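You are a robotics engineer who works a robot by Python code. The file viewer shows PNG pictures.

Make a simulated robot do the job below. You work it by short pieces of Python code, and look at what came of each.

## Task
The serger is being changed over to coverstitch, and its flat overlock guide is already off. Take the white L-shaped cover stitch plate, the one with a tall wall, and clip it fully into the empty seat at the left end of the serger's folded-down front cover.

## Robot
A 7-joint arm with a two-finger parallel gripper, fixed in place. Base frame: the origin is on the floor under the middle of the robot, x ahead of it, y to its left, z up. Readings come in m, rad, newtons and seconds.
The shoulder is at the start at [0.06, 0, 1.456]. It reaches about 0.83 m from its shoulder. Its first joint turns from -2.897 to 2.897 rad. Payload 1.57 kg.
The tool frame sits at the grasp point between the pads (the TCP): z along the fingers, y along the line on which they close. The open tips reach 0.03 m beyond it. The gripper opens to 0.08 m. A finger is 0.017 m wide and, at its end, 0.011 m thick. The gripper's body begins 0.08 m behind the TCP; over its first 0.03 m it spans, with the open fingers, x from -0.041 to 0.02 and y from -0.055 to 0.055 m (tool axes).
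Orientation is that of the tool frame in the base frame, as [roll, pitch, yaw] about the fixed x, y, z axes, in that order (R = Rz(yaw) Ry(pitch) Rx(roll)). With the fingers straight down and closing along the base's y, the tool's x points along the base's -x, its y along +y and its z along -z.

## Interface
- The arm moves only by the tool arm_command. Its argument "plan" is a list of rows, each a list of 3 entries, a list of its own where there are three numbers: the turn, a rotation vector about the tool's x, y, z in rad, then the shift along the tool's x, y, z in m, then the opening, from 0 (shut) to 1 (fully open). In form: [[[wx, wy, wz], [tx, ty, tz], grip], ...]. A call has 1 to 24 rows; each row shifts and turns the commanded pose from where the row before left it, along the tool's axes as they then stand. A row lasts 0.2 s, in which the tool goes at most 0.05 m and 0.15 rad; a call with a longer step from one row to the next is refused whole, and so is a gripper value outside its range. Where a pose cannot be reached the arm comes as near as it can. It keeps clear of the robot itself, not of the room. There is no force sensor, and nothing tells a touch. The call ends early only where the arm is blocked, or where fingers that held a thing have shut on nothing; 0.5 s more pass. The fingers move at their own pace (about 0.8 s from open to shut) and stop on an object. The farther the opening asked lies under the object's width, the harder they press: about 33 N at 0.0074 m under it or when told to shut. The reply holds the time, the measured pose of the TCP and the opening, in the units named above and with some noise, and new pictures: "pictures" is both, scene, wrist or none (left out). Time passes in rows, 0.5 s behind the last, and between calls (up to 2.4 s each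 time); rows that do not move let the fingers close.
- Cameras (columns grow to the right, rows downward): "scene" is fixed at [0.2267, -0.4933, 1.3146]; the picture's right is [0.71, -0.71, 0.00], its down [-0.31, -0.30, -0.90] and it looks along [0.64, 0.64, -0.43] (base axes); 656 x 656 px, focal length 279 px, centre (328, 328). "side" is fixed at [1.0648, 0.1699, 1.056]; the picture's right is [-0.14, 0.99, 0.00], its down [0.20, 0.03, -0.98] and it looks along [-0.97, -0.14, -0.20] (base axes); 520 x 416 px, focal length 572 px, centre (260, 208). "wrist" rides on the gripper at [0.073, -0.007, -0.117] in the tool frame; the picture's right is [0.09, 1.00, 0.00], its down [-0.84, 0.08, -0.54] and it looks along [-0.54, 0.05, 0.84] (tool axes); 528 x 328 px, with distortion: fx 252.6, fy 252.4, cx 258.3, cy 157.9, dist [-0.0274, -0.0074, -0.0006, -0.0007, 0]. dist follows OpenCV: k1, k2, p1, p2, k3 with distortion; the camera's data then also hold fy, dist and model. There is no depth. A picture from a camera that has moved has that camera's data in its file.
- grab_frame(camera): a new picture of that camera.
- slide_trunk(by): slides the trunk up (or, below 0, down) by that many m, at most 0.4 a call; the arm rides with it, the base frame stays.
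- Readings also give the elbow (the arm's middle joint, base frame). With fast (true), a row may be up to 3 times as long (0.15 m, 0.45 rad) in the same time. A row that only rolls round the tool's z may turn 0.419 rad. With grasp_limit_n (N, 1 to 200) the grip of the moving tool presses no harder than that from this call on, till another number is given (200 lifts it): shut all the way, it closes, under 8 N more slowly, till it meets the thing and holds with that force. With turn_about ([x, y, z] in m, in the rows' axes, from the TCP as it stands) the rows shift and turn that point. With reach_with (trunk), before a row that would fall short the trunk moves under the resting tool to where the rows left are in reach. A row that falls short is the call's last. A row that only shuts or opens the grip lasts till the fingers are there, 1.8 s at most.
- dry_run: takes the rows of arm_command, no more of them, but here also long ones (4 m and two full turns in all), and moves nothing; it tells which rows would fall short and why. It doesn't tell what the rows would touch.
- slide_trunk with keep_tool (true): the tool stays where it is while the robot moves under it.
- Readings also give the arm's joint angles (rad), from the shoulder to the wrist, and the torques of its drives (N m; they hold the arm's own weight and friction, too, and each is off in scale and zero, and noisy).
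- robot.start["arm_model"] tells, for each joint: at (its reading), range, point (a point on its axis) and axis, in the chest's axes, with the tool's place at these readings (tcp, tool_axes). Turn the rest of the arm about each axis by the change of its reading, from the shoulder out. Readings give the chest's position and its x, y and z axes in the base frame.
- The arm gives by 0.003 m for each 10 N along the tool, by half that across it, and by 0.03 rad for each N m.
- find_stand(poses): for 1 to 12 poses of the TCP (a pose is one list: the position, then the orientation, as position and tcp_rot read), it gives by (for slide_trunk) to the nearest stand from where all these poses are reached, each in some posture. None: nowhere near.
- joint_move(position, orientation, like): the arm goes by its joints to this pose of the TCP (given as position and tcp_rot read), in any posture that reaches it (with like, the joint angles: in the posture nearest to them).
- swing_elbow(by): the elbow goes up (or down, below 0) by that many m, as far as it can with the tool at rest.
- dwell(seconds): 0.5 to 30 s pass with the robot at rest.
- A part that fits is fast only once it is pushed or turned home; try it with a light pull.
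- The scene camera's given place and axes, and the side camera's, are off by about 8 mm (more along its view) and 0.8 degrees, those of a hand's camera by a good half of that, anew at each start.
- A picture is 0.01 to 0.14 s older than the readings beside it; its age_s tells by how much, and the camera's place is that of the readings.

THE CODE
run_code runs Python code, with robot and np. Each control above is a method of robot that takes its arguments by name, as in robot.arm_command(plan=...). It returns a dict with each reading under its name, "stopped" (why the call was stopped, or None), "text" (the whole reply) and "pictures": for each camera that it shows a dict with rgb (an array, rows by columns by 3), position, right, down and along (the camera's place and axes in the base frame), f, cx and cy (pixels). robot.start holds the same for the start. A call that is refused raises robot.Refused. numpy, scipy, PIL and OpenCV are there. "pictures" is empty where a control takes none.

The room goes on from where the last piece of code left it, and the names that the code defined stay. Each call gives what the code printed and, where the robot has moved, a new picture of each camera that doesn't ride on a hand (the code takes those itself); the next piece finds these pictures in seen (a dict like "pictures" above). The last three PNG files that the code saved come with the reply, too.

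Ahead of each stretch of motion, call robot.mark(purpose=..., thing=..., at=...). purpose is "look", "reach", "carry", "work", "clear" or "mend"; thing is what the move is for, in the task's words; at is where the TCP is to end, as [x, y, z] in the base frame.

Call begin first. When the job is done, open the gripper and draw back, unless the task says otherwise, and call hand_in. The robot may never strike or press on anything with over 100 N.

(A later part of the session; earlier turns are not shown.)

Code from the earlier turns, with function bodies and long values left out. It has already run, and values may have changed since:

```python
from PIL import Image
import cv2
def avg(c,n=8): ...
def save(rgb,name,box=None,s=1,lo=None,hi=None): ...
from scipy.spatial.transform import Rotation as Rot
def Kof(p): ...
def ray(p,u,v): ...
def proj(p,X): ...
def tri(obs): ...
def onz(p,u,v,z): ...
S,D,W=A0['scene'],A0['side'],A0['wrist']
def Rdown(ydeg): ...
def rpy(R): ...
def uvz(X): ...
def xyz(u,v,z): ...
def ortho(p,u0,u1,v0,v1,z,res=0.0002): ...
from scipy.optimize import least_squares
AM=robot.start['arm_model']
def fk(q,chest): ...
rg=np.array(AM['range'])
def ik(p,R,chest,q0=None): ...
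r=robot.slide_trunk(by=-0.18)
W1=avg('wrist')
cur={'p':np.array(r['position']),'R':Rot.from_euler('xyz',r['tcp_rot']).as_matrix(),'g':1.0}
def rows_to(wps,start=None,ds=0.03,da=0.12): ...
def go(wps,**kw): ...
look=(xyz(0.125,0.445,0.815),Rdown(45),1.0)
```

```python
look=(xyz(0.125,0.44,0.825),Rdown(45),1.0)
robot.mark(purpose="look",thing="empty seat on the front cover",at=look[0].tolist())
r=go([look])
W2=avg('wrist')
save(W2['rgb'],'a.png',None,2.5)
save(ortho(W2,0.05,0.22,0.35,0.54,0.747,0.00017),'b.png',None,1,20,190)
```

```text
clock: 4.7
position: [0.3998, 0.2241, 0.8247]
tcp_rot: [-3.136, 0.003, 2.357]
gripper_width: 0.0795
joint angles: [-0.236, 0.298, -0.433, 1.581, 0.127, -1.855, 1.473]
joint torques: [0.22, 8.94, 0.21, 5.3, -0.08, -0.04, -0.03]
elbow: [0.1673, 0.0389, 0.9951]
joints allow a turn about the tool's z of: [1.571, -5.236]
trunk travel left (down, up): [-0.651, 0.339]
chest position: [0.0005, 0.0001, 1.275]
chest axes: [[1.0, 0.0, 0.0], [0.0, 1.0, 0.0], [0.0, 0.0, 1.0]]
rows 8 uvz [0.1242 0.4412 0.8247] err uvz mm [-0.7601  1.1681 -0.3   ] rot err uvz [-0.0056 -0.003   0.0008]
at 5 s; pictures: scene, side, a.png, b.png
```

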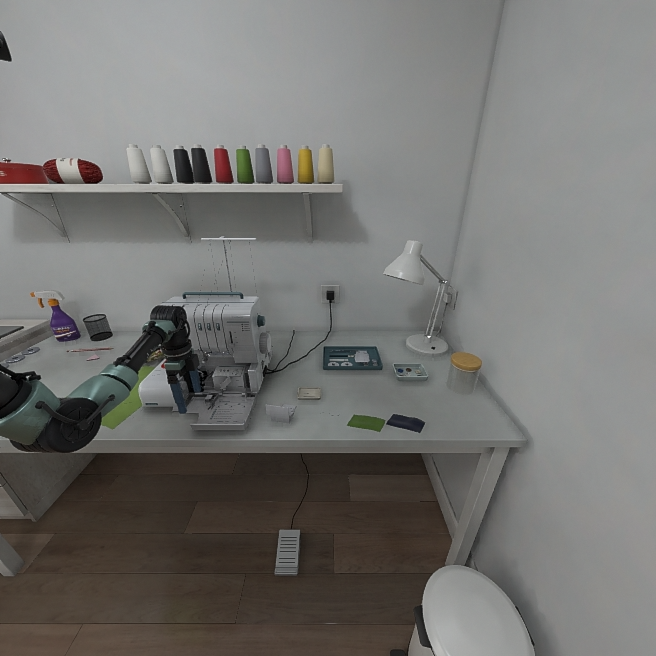

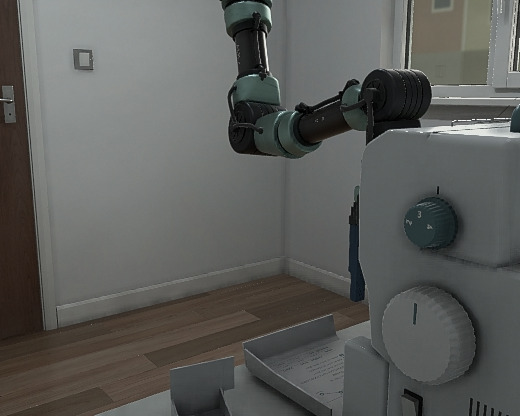

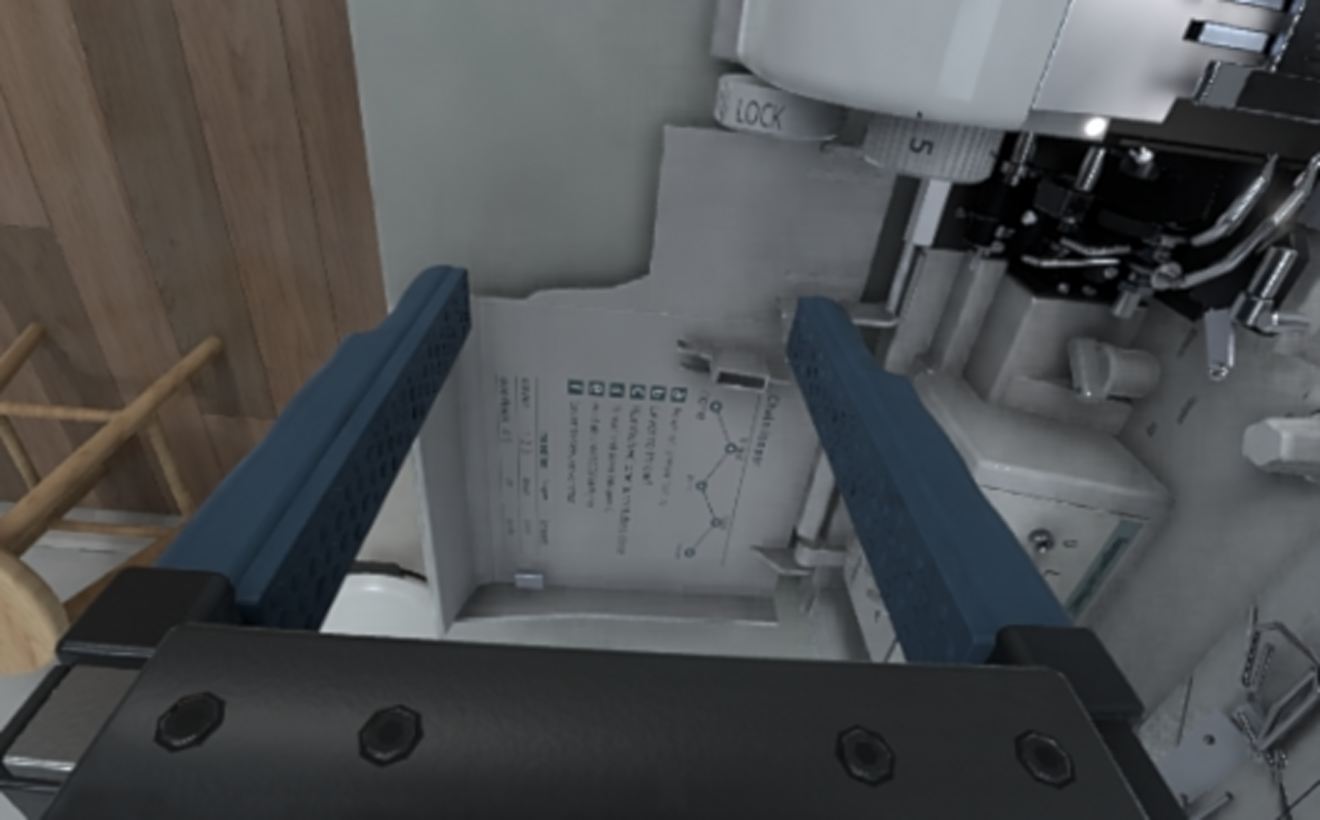

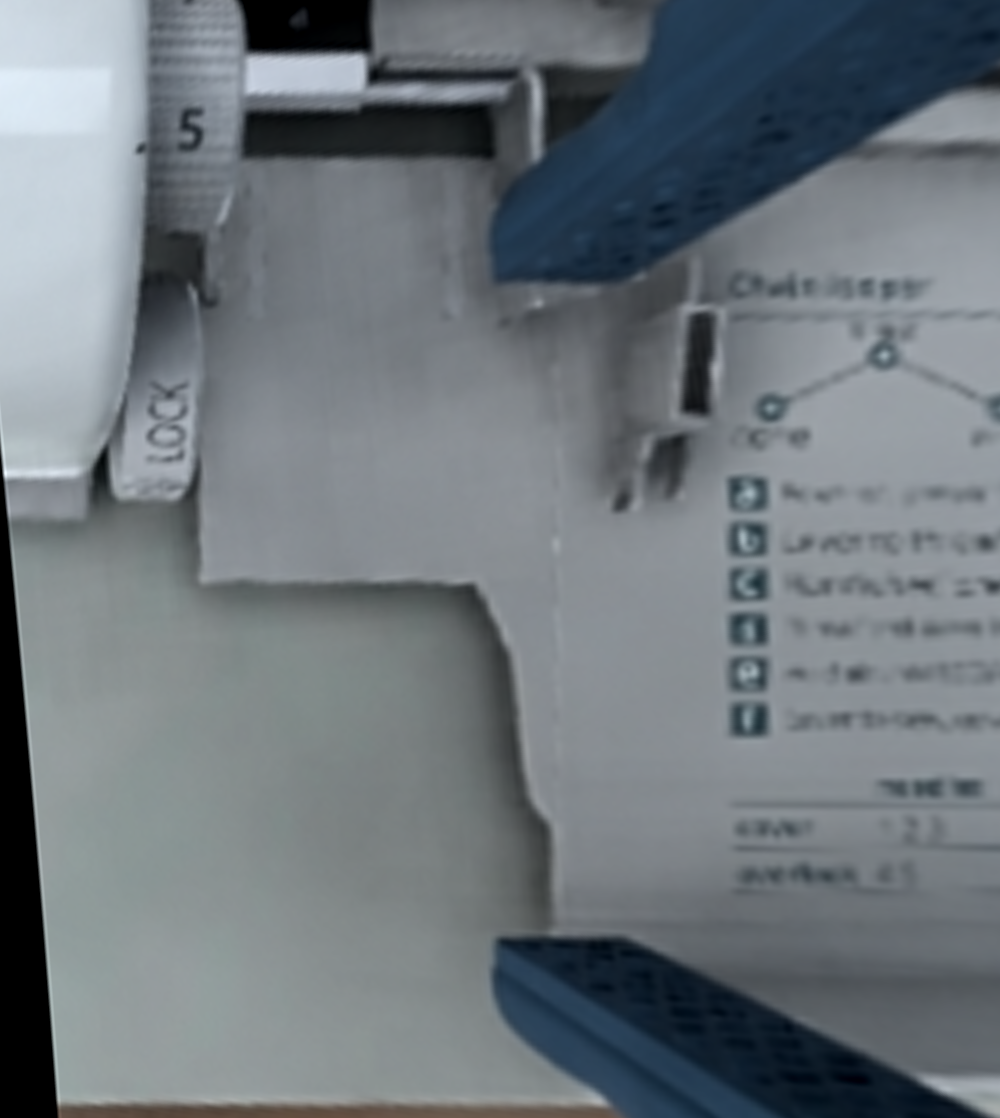

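```python
W2=avg('wrist',24)
save(W2['rgb'],'a.png',(250,35,390,175),8,50,150)
save(W1['rgb'],'b.png',(445,85,528,185),11,20,160)
save(W2['rgb'],'c.png',(170,90,320,170),8,60,140)
```

```text
at 5 s; pictures: a.png, b.png, c.png
```

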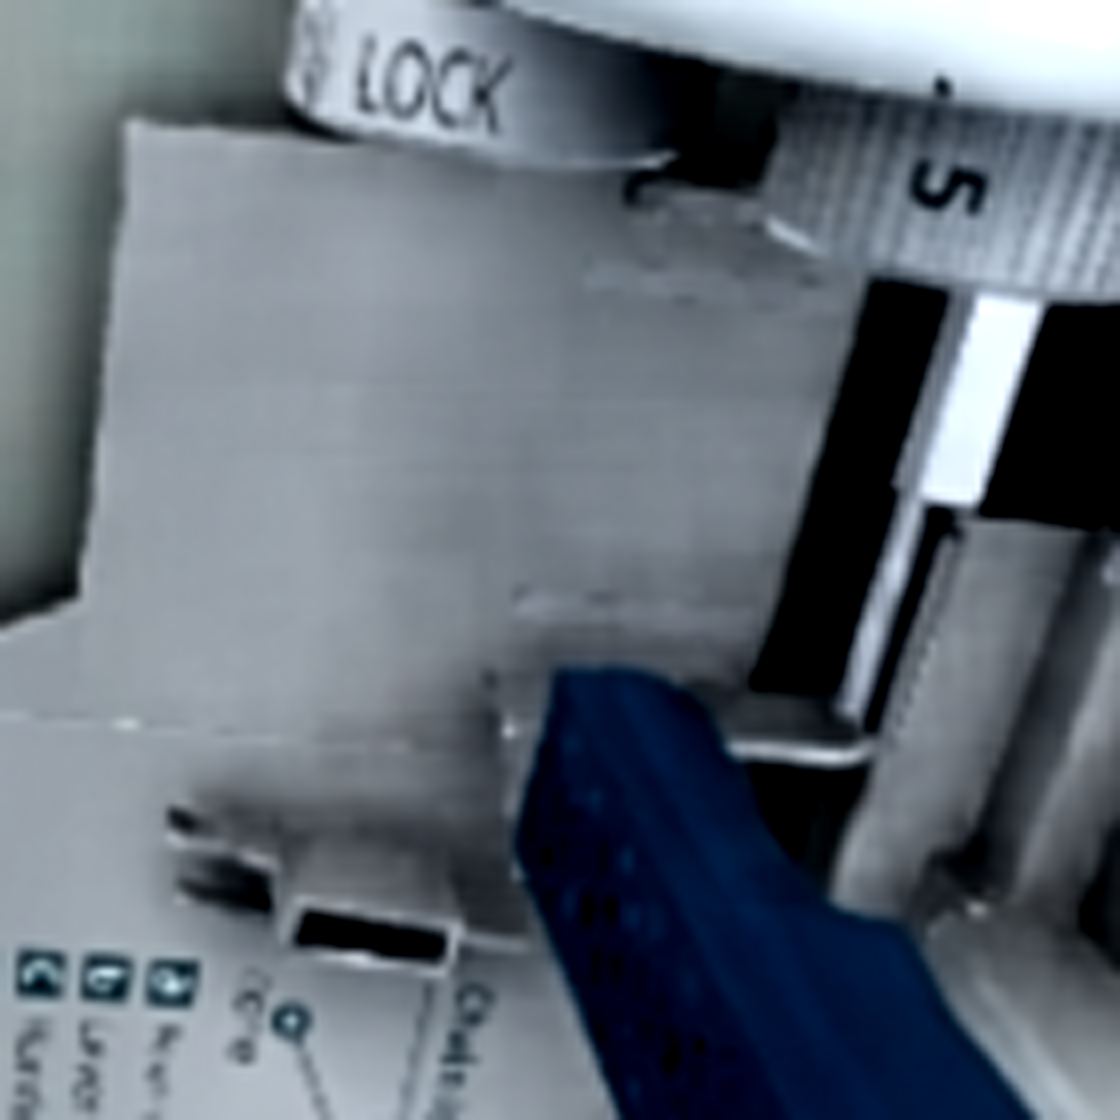

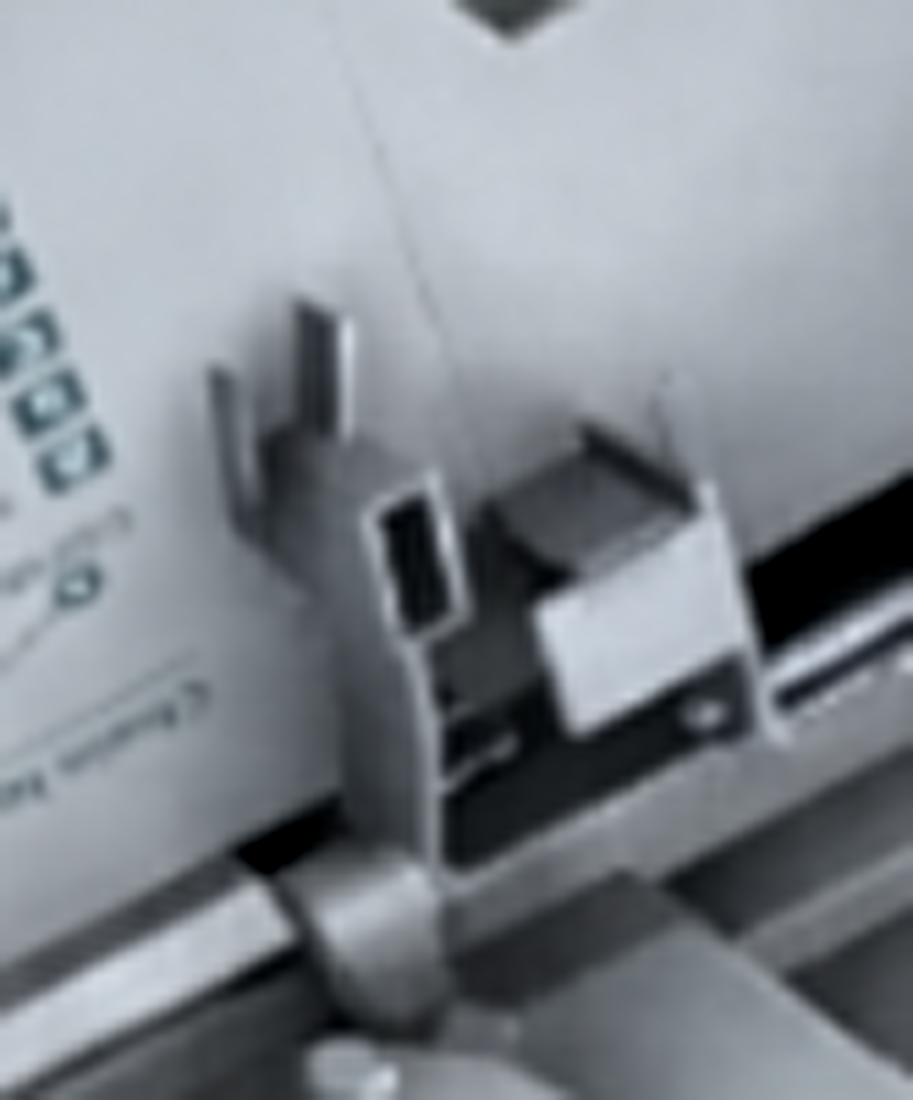

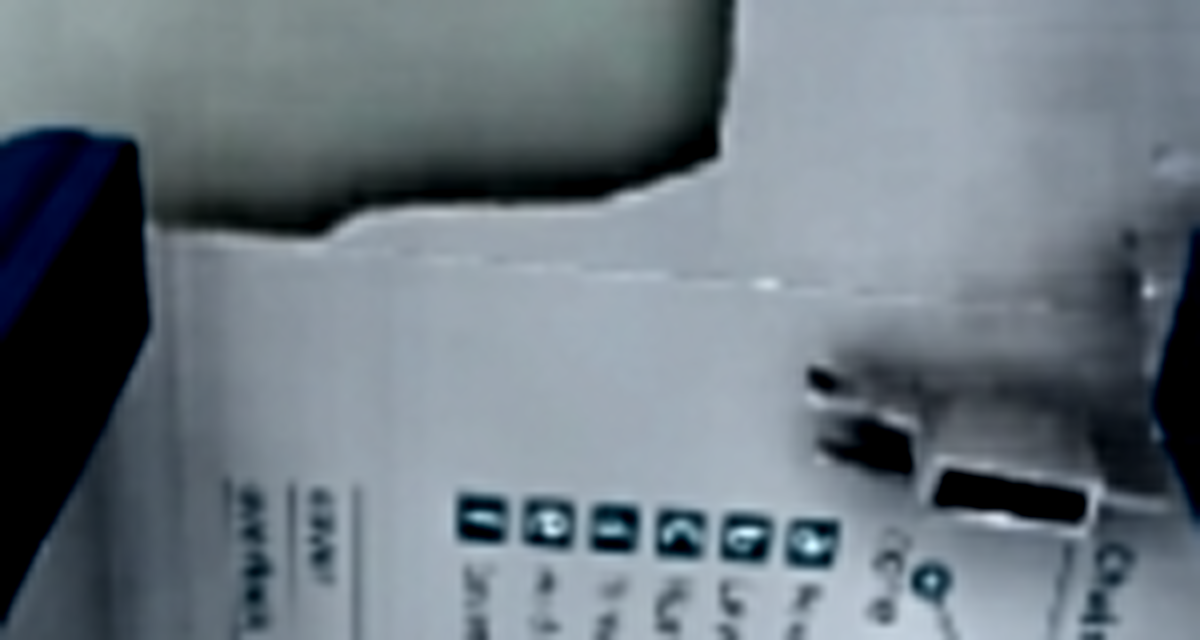

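```python
S2=avg('scene',24);D2=avg('side',24)
save(S2['rgb'],'a.png',(258,380,330,430),16,60,170)
save(W1['rgb'],'b.png',(245,175,325,245),13,60,150)
save(D2['rgb'],'c.png',(160,350,250,416),12,20,120)
```

```text
at 5 s; pictures: a.png, b.png, c.png
```

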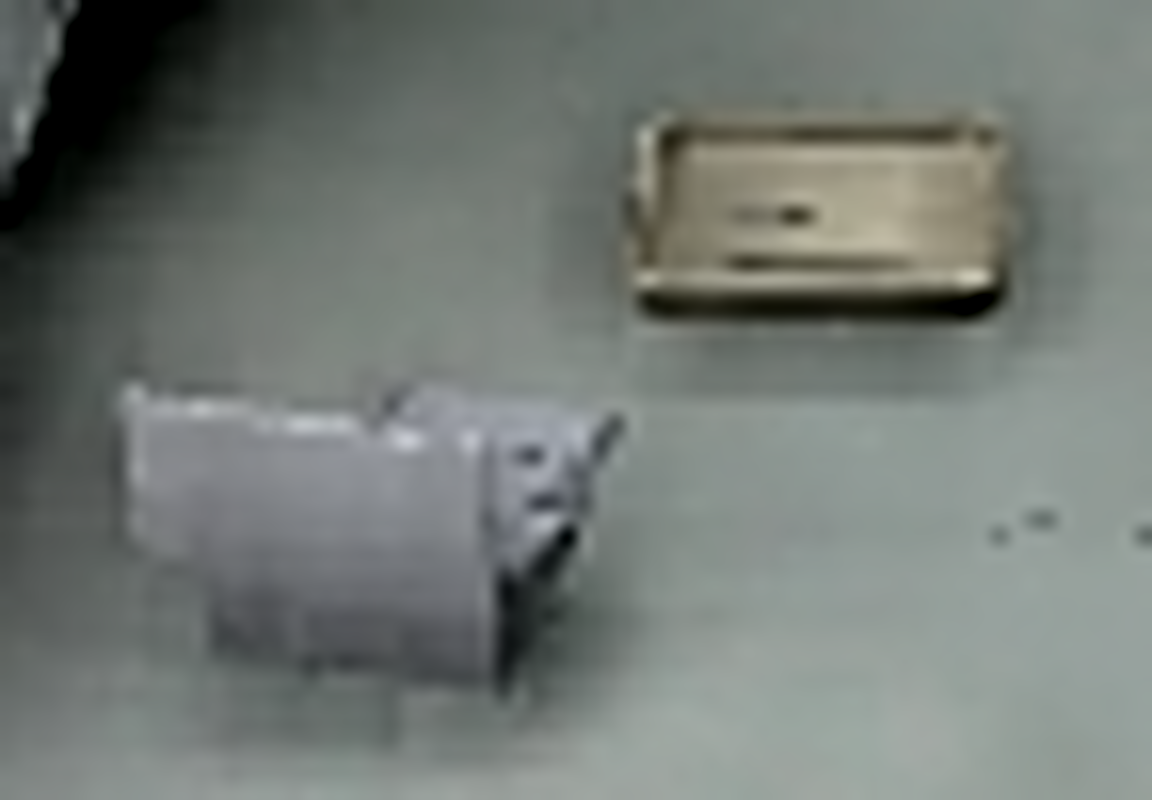

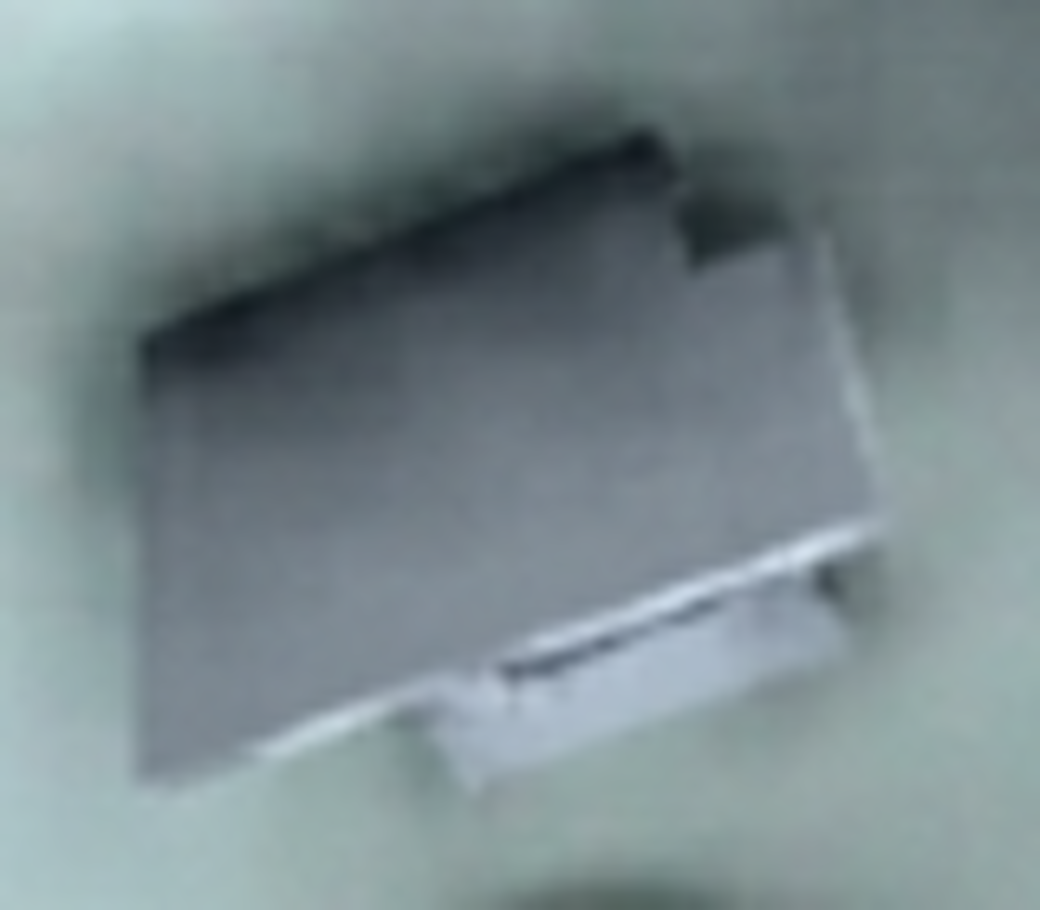

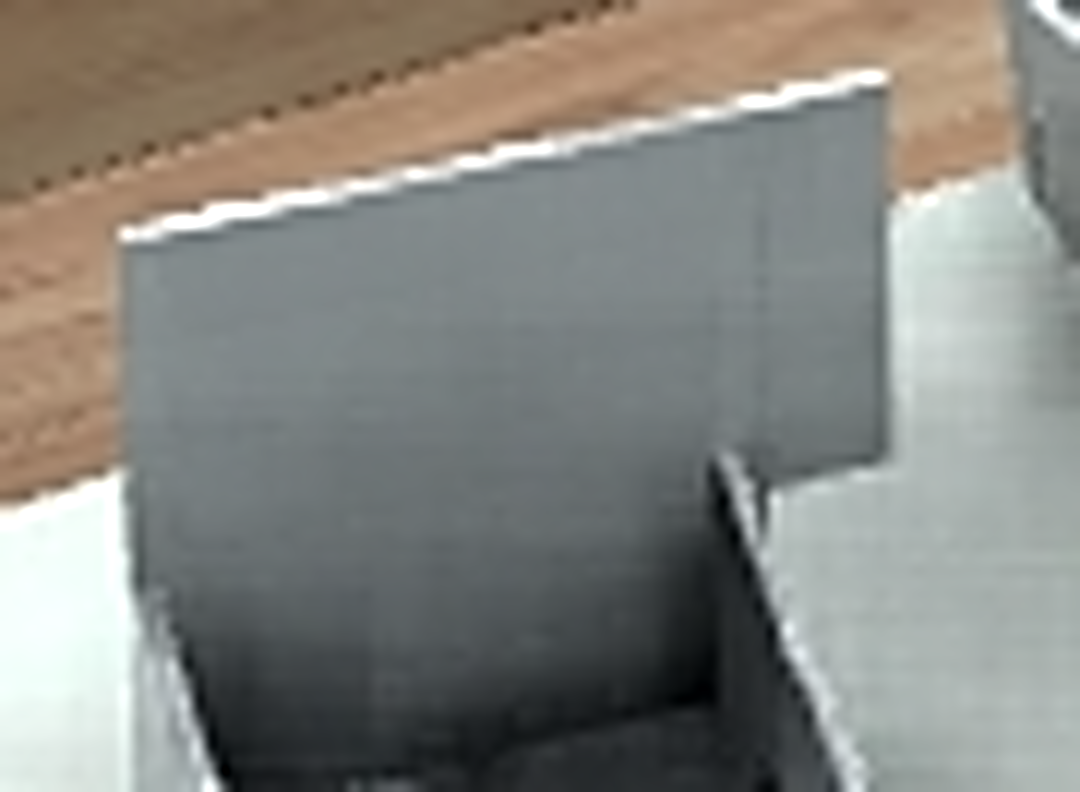

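```python
p=xyz(0.325,0.432,0.84)
robot.mark(purpose="reach",thing="cover stitch plate",at=p.tolist())
r=go([(p,Rdown(36),1.0)])
W3=avg('wrist',16)
save(W3['rgb'],'a.png',None,2.5)
save(W3['rgb'],'b.png',(200,70,340,190),8,50,170)
```

```text
clock: 6.6
position: [0.5367, 0.0762, 0.8413]
tcp_rot: [-3.138, 0.004, 2.201]
gripper_width: 0.0795
joint angles: [0.007, 0.564, -0.272, 1.218, 0.143, -1.765, 1.196]
joint torques: [1.11, 11.17, 0.78, 5.27, 0.07, 0.12, -0.1]
elbow: [0.2449, 0.0055, 1.0384]
joints allow a turn about the tool's z of: [1.92, -4.538]
trunk travel left (down, up): [-0.651, 0.339]
chest position: [0.0004, 0.0002, 1.275]
chest axes: [[1.0, 0.0, 0.0001], [0.0, 1.0, -0.0001], [-0.0001, 0.0001, 1.0]]
rows 7 uvz [0.3256 0.4334 0.8413] err uvz mm [0.6258 1.3899 1.3   ] rot err uvz [-0.0042 -0.0034  0.0019]
at 7 s; pictures: scene, side, a.png, b.png
```

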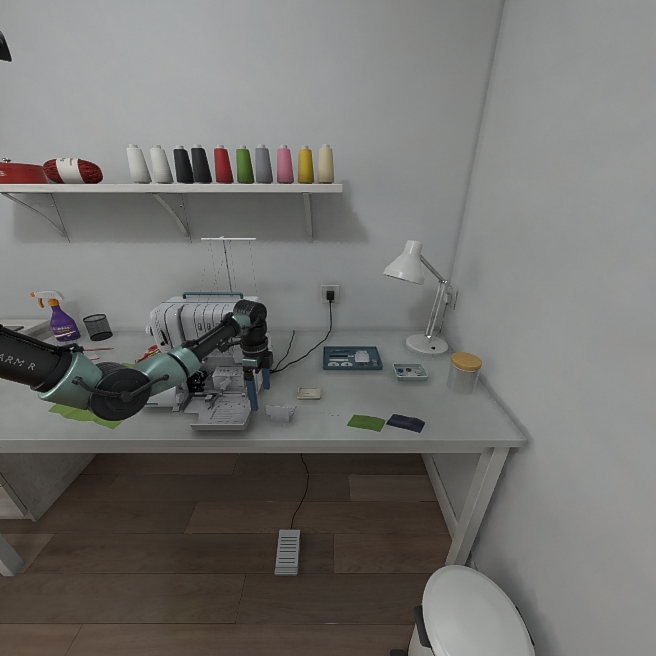

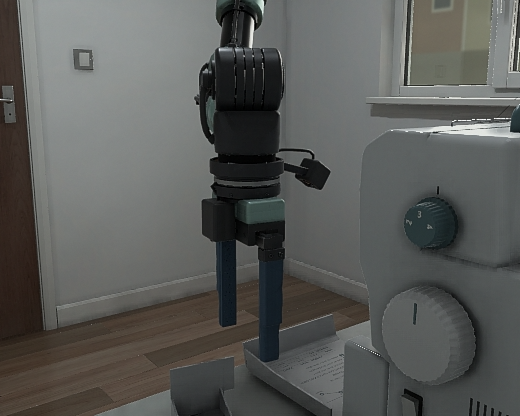

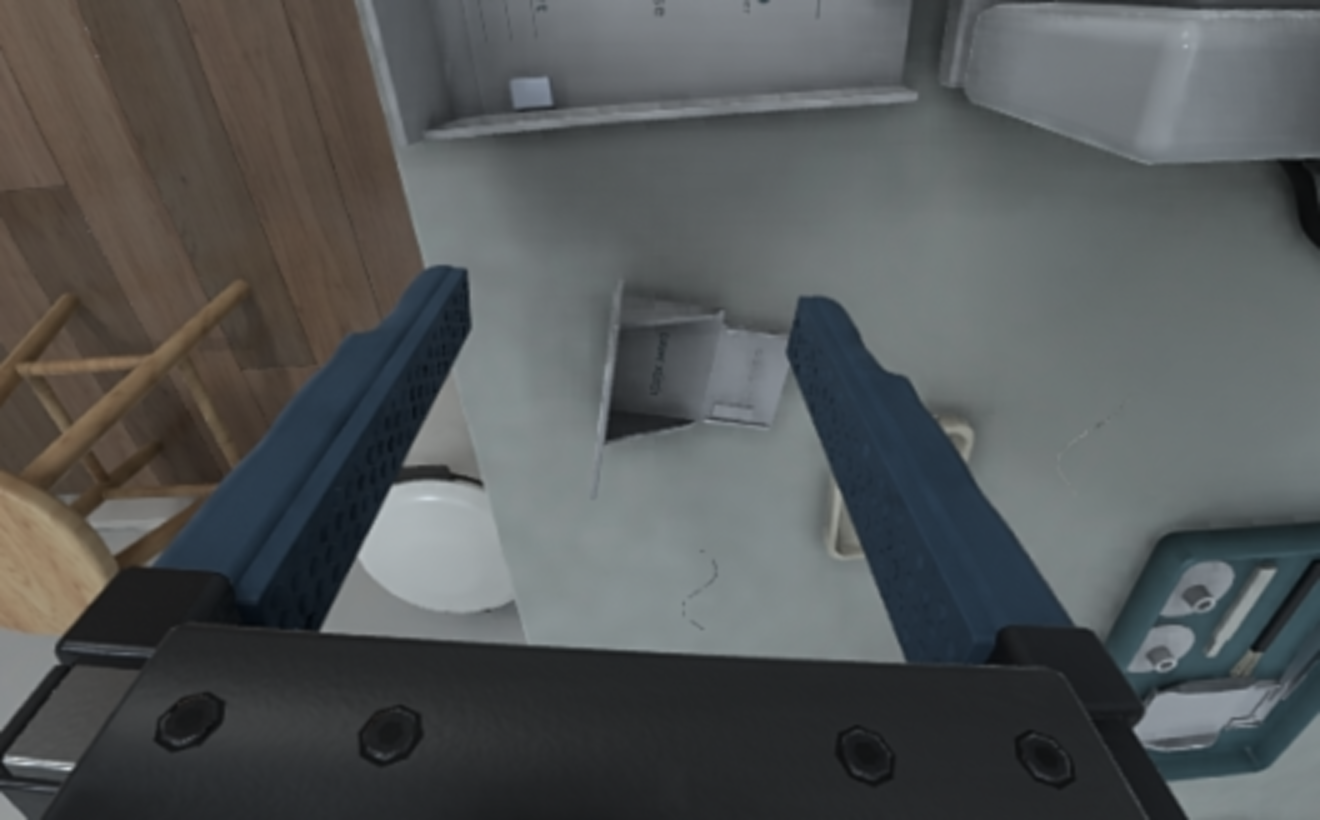

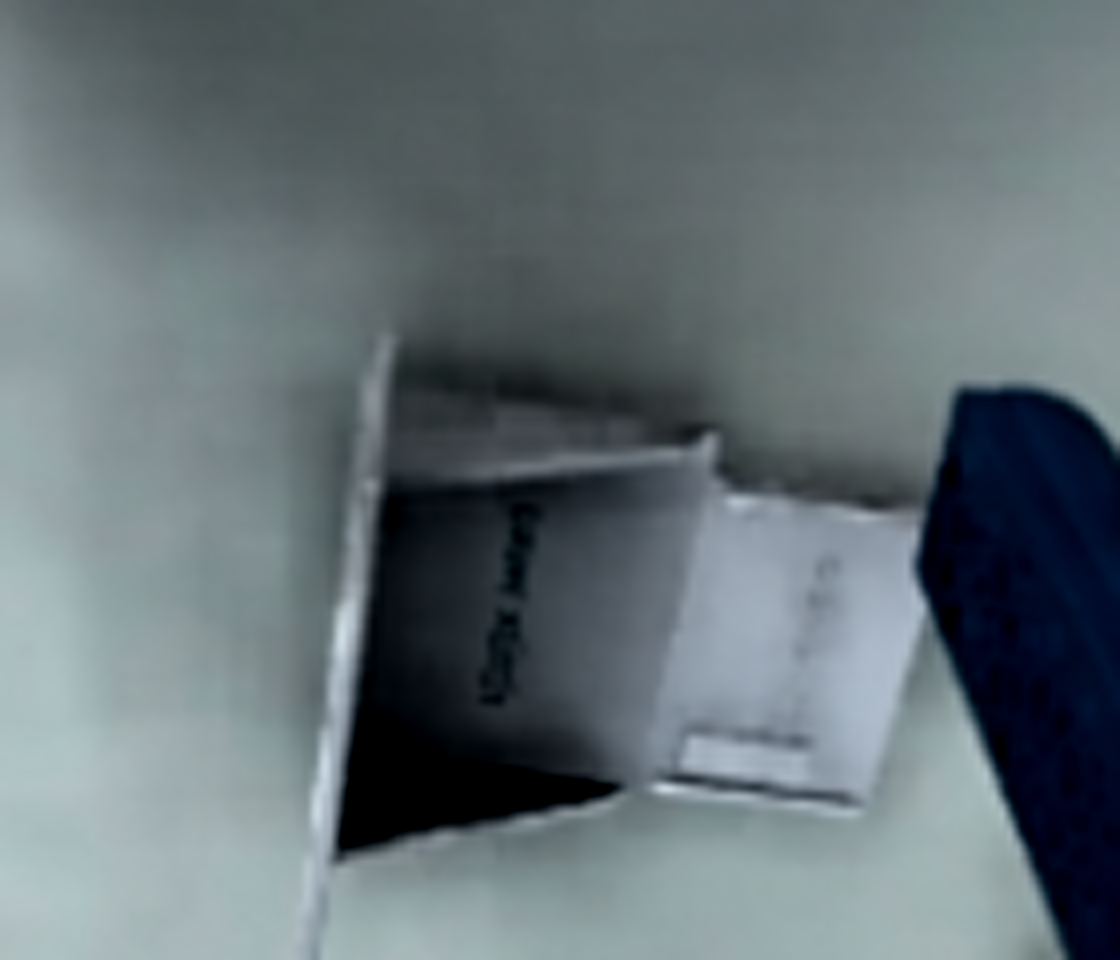

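```python
def gridsave(rgb,name,box,s,lo,hi,pts=None,step=10):
    a=np.asarray(rgb).astype(np.float32)[box[1]:box[3],box[0]:box[2]]
    a=cv2.resize(a,None,fx=s,fy=s,interpolation=cv2.INTER_CUBIC)
    a=np.ascontiguousarray(np.clip((a-lo)/(hi-lo)*255,0,255).astype(np.uint8))
    for x in range((box[0]//step+1)*step,box[2],step):
        X=int((x-box[0]+.5)*s);cv2.line(a,(X,0),(X,10),(255,255,0),1);cv2.putText(a,str(x),(X-14,24),0,0.45,(255,255,0),1)
    for y in range((box[1]//step+1)*step,box[3],step):
        Y=int((y-box[1]+.5)*s);cv2.line(a,(0,Y),(10,Y),(255,255,0),1);cv2.putText(a,str(y),(12,Y+5),0,0.45,(255,255,0),1)
    if pts is not None:
        for L in pts:
            q=((np.atleast_2d(L)-box[:2]+.5)*s).round().astype(np.int32)
            if len(q)==1: cv2.circle(a,tuple(int(t) for t in q[0]),3,(255,0,0),-1)
            else: cv2.polylines(a,[q],False,(255,0,0),1,cv2.LINE_AA)
    Image.fromarray(a).save(name)
gridsave(W3['rgb'],'a.png',(225,100,325,210),10,50,170)
gridsave(W['rgb'],'b.png',(395,25,460,100),15,60,170)
gridsave(W2['rgb'],'c.png',(300,45,370,130),13,75,125)
```

```text
at 7 s; pictures: a.png, b.png, c.png
```

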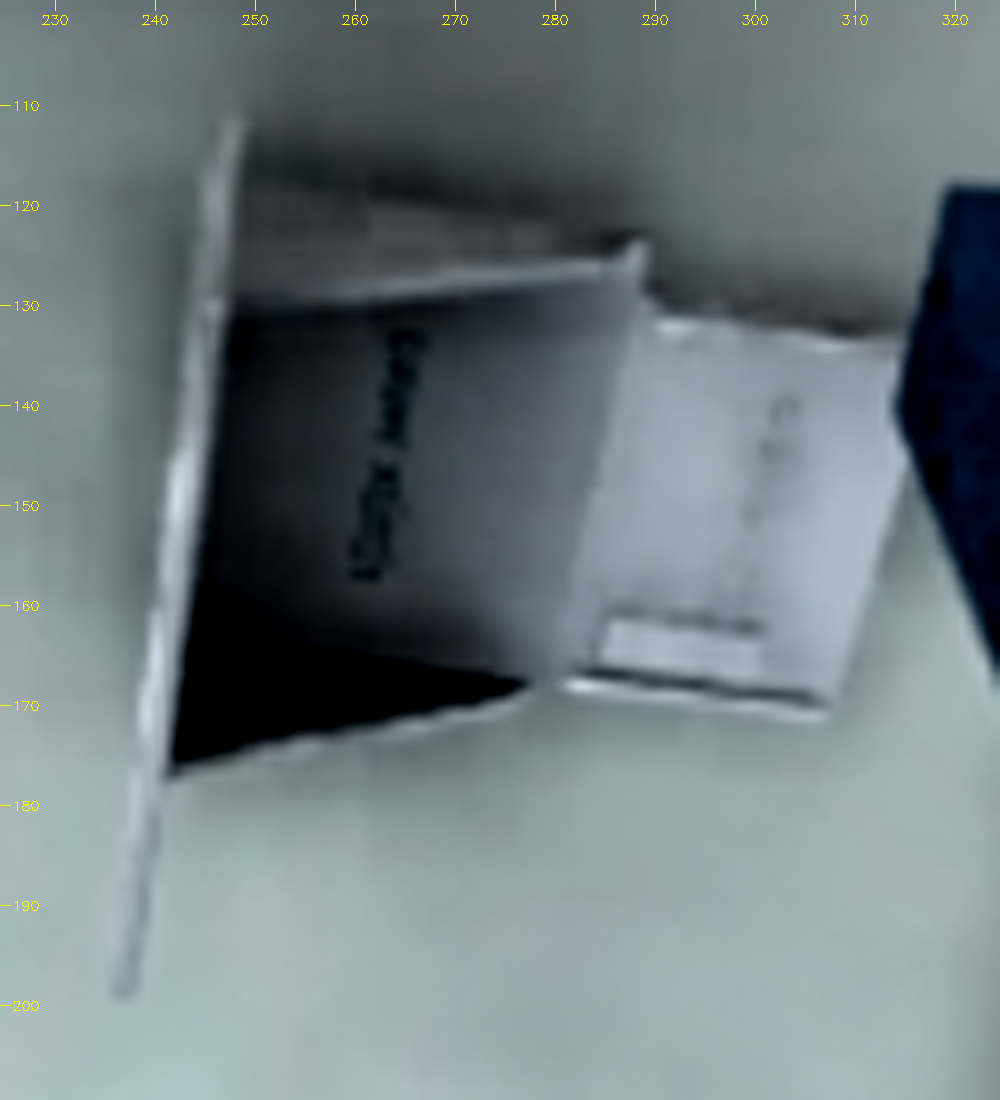

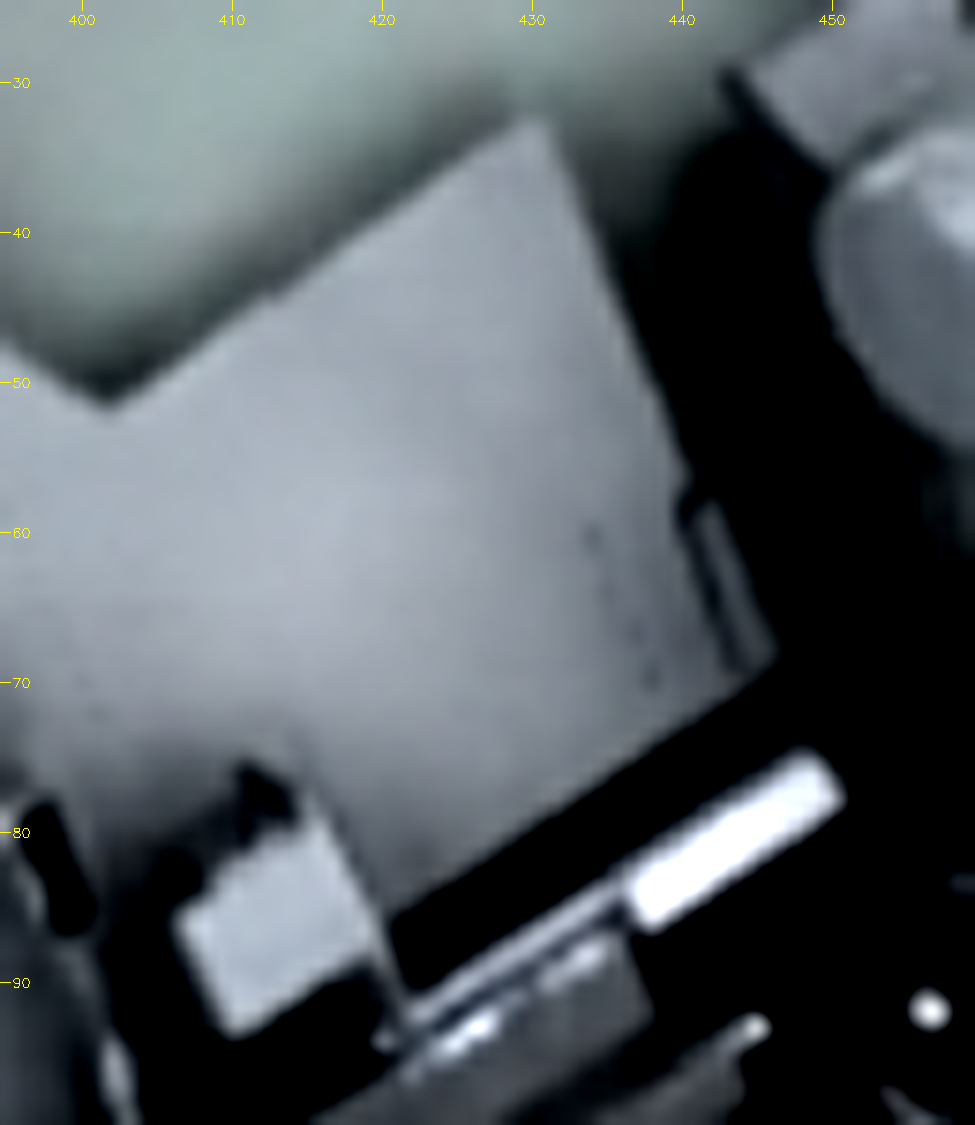

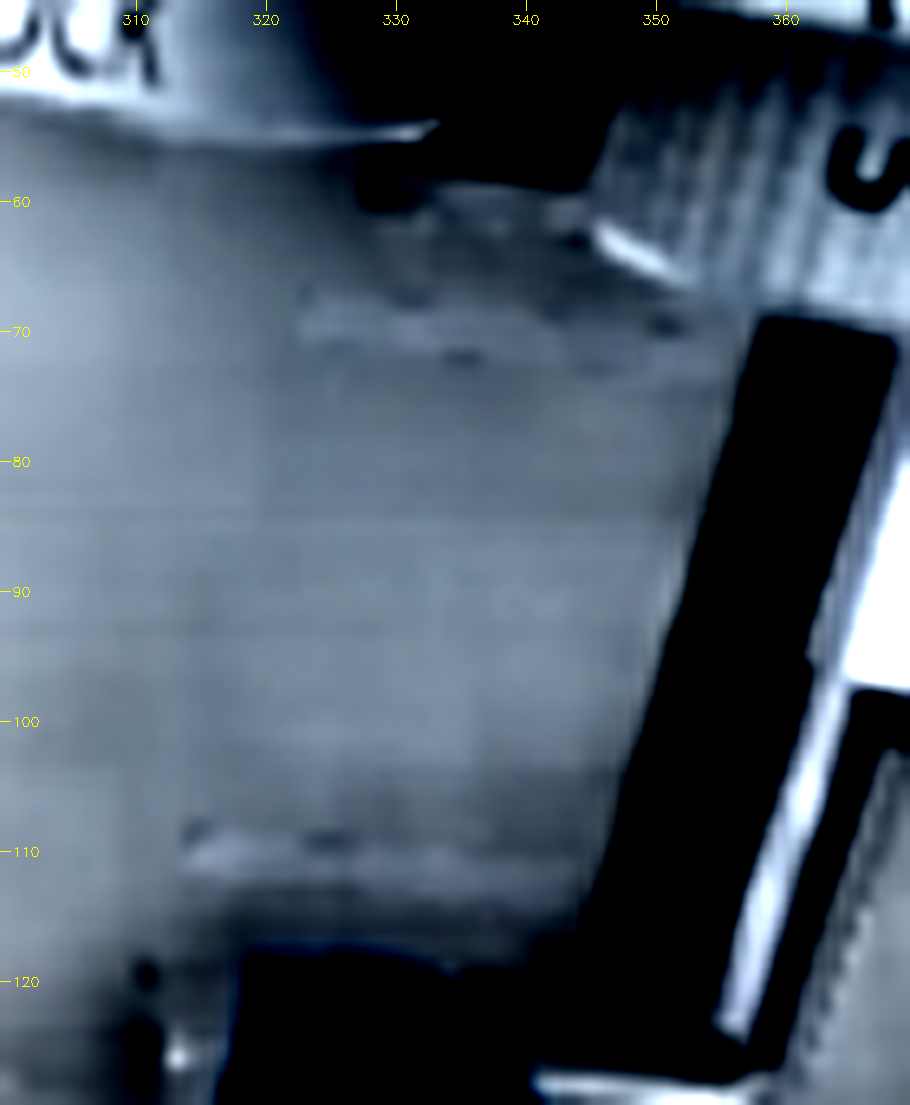

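```python
gridsave(W['rgb'],'a.png',(245,115,305,210),11,60,180)
gridsave(W3['rgb'],'b.png',(150,90,360,160),6,20,150)
gridsave(W2['rgb'],'c.png',(190,35,320,170),8,50,160)
```

```text
at 7 s; pictures: a.png, b.png, c.png
```

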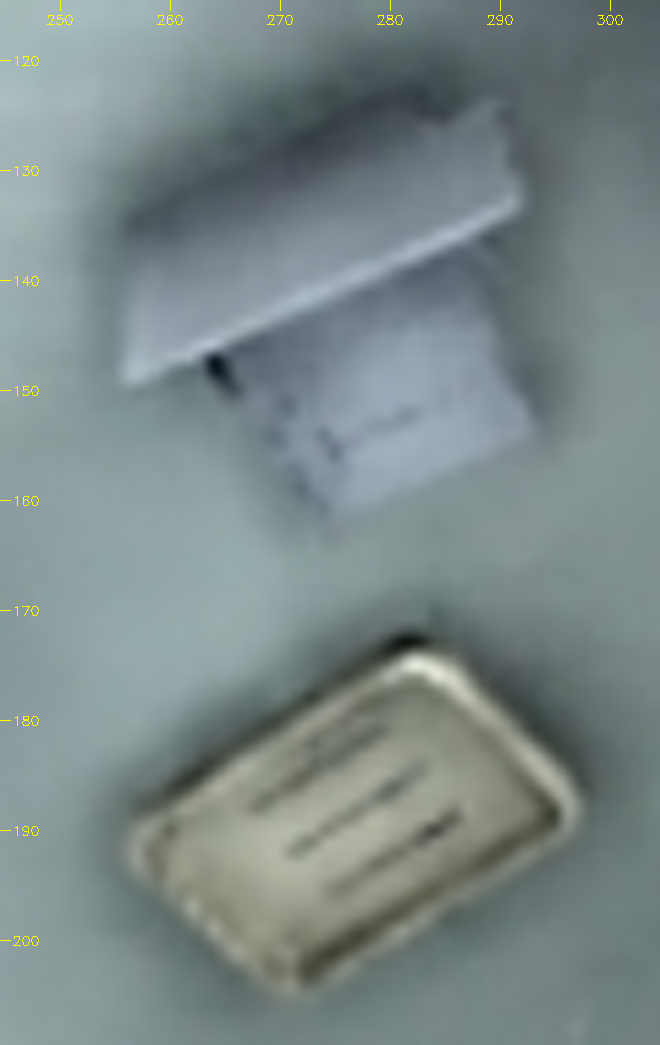

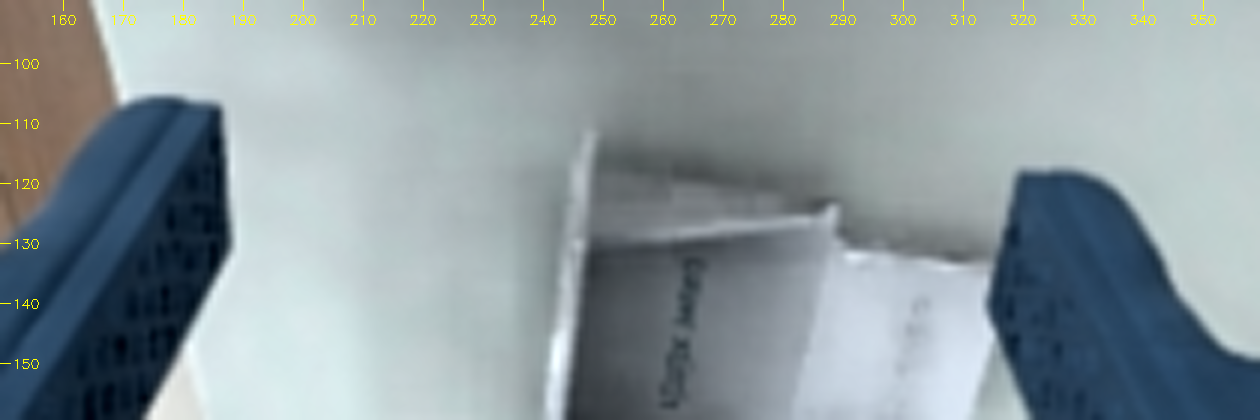

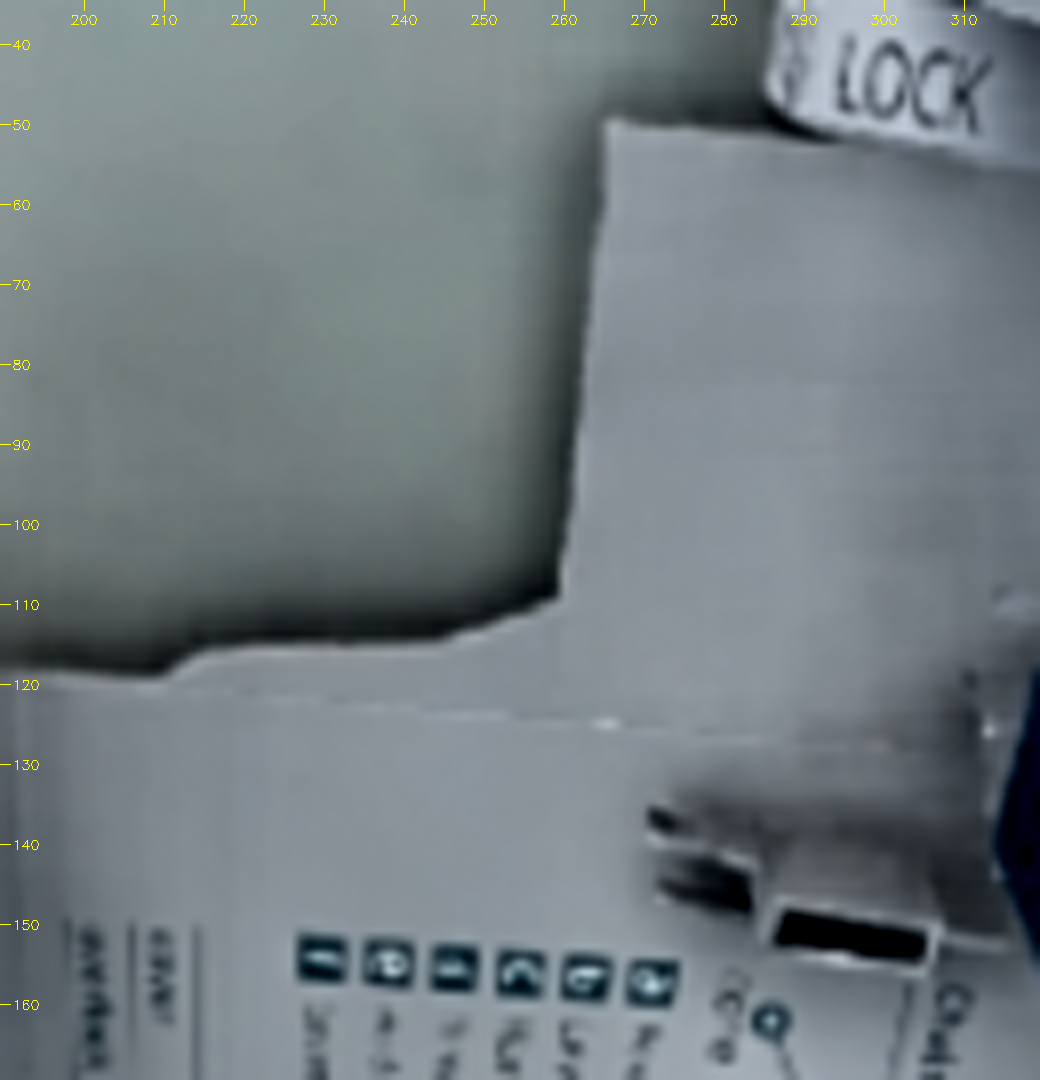

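```python
g=[robot.grab_frame(camera='wrist') for i in range(6)]
print(g[0].keys(),g[0]['text'])
for x in g: print(x['pictures']['wrist']['position'],x['pictures']['wrist']['along'],x['pictures']['wrist']['right'])
def gray(a): return np.asarray(a,np.float32).mean(2)
def match(pa,ua,va,pb,z,h=0.007,sr=0.006,res=0.0002):
    X=uvz(onz(pa,ua,va,z))
    T=gray(ortho(pa,X[0]-h,X[0]+h+1e-6,X[1]-h-1e-6,X[1]+h,z,res));I=gray(ortho(pb,X[0]-h-sr,X[0]+h+sr+1e-6,X[1]-h-sr-1e-6,X[1]+h+sr,z,res))
    T=cv2.GaussianBlur(T,(0,0),2);I=cv2.GaussianBlur(I,(0,0),2)
    m=cv2.matchTemplate(I,T,cv2.TM_CCOEFF_NORMED);_,mx,_,l=cv2.minMaxLoc(m)
    du=l[0]*res-sr;dv=-(l[1]*res-sr)
    return proj(pb,xyz(X[0]+du,X[1]+dv,z))[0],mx,du,dv
tracks={}
for n,(a,b) in {'f':(229.7,154.4),'c':(254.5,156.3),'a':(271,157.3),'o1':(285.8,162.2),'o2':(292.5,178.8),'o3':(280,194),'o4':(286,208.7),'o5':(275.5,220.5),'t':(240,190),'t2':(208,180)}.items():
    tracks[n]=[('W2',a,b)]
    for k,pb in [('W',W),('W1',W1)]:
        q,mx,du,dv=match(W2,a,b,pb,0.747);print(n,k,q,round(mx,2),round(du,4),round(dv,4))
        if mx>0.75: tracks[n].append((k,*q))
```

```text
dict_keys(['stopped', 'text', 'taken', 'pictures']) taken
[0.4873 0.1323 0.9591] [ 0.3573 -0.4118 -0.8384] [ 0.7521  0.6591 -0.0032]
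[0.4873 0.1323 0.9591] [ 0.3573 -0.4118 -0.8384] [ 0.7521  0.6591 -0.0032]
[0.4873 0.1323 0.9591] [ 0.3573 -0.4118 -0.8384] [ 0.7521  0.6591 -0.0032]
[0.4873 0.1323 0.9591] [ 0.3573 -0.4118 -0.8384] [ 0.7521  0.6591 -0.0032]
[0.4873 0.1323 0.9591] [ 0.3573 -0.4118 -0.8384] [ 0.7521  0.6591 -0.0032]
[0.4873 0.1323 0.9591] [ 0.3573 -0.4118 -0.8384] [ 0.7521  0.6591 -0.0032]
f W [369.267   59.2706] 0.94 0.001 0.0008
f W1 [439.0295  99.1445] 0.98 0.0002 0.0004
c W [375.6457  70.509 ] 0.92 0.001 0.0002
c W1 [446.488  115.9619] 0.97 0.0002 0.0002
a W [379.9008  77.6354] 0.92 0.001 -0.0002
a W1 [451.3753 126.3018] 0.95 0.0002 -0.0
o1 W [381.4208  86.0428] 0.89 0.001 -0.0002
o1 W1 [451.5849 137.9645] 0.91 0.0002 -0.0002
o2 W [373.9522  97.0666] 0.89 0.0004 -0.0002
o2 W1 [437.5521 153.2239] 0.92 -0.0002 -0.0002
o3 W [360.5507 100.2227] 0.9 0.0002 -0.0002
o3 W1 [416.9088 157.6008] 0.94 -0.0006 -0.0
o4 W [352.9326 110.9004] 0.93 -0.0002 -0.0004
o4 W1 [403.1191 172.1132] 0.95 -0.0006 -0.0
o5 W [341.1732 113.6142] 0.91 -0.0006 -0.0002
o5 W1 [386.9338 174.981 ] 0.53 -0.0032 0.0006
t W [349.9296  81.3185] 0.85 0.0 0.0006
t W1 [403.8871 131.6876] 0.87 -0.0004 0.0006
t2 W [345.2541  62.0252] 0.8 0.0006 0.001
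t2 W1 [400.6906 103.3718] 0.86 -0.0004 0.001
at 7 s; pictures: none, as the robot has not moved
```

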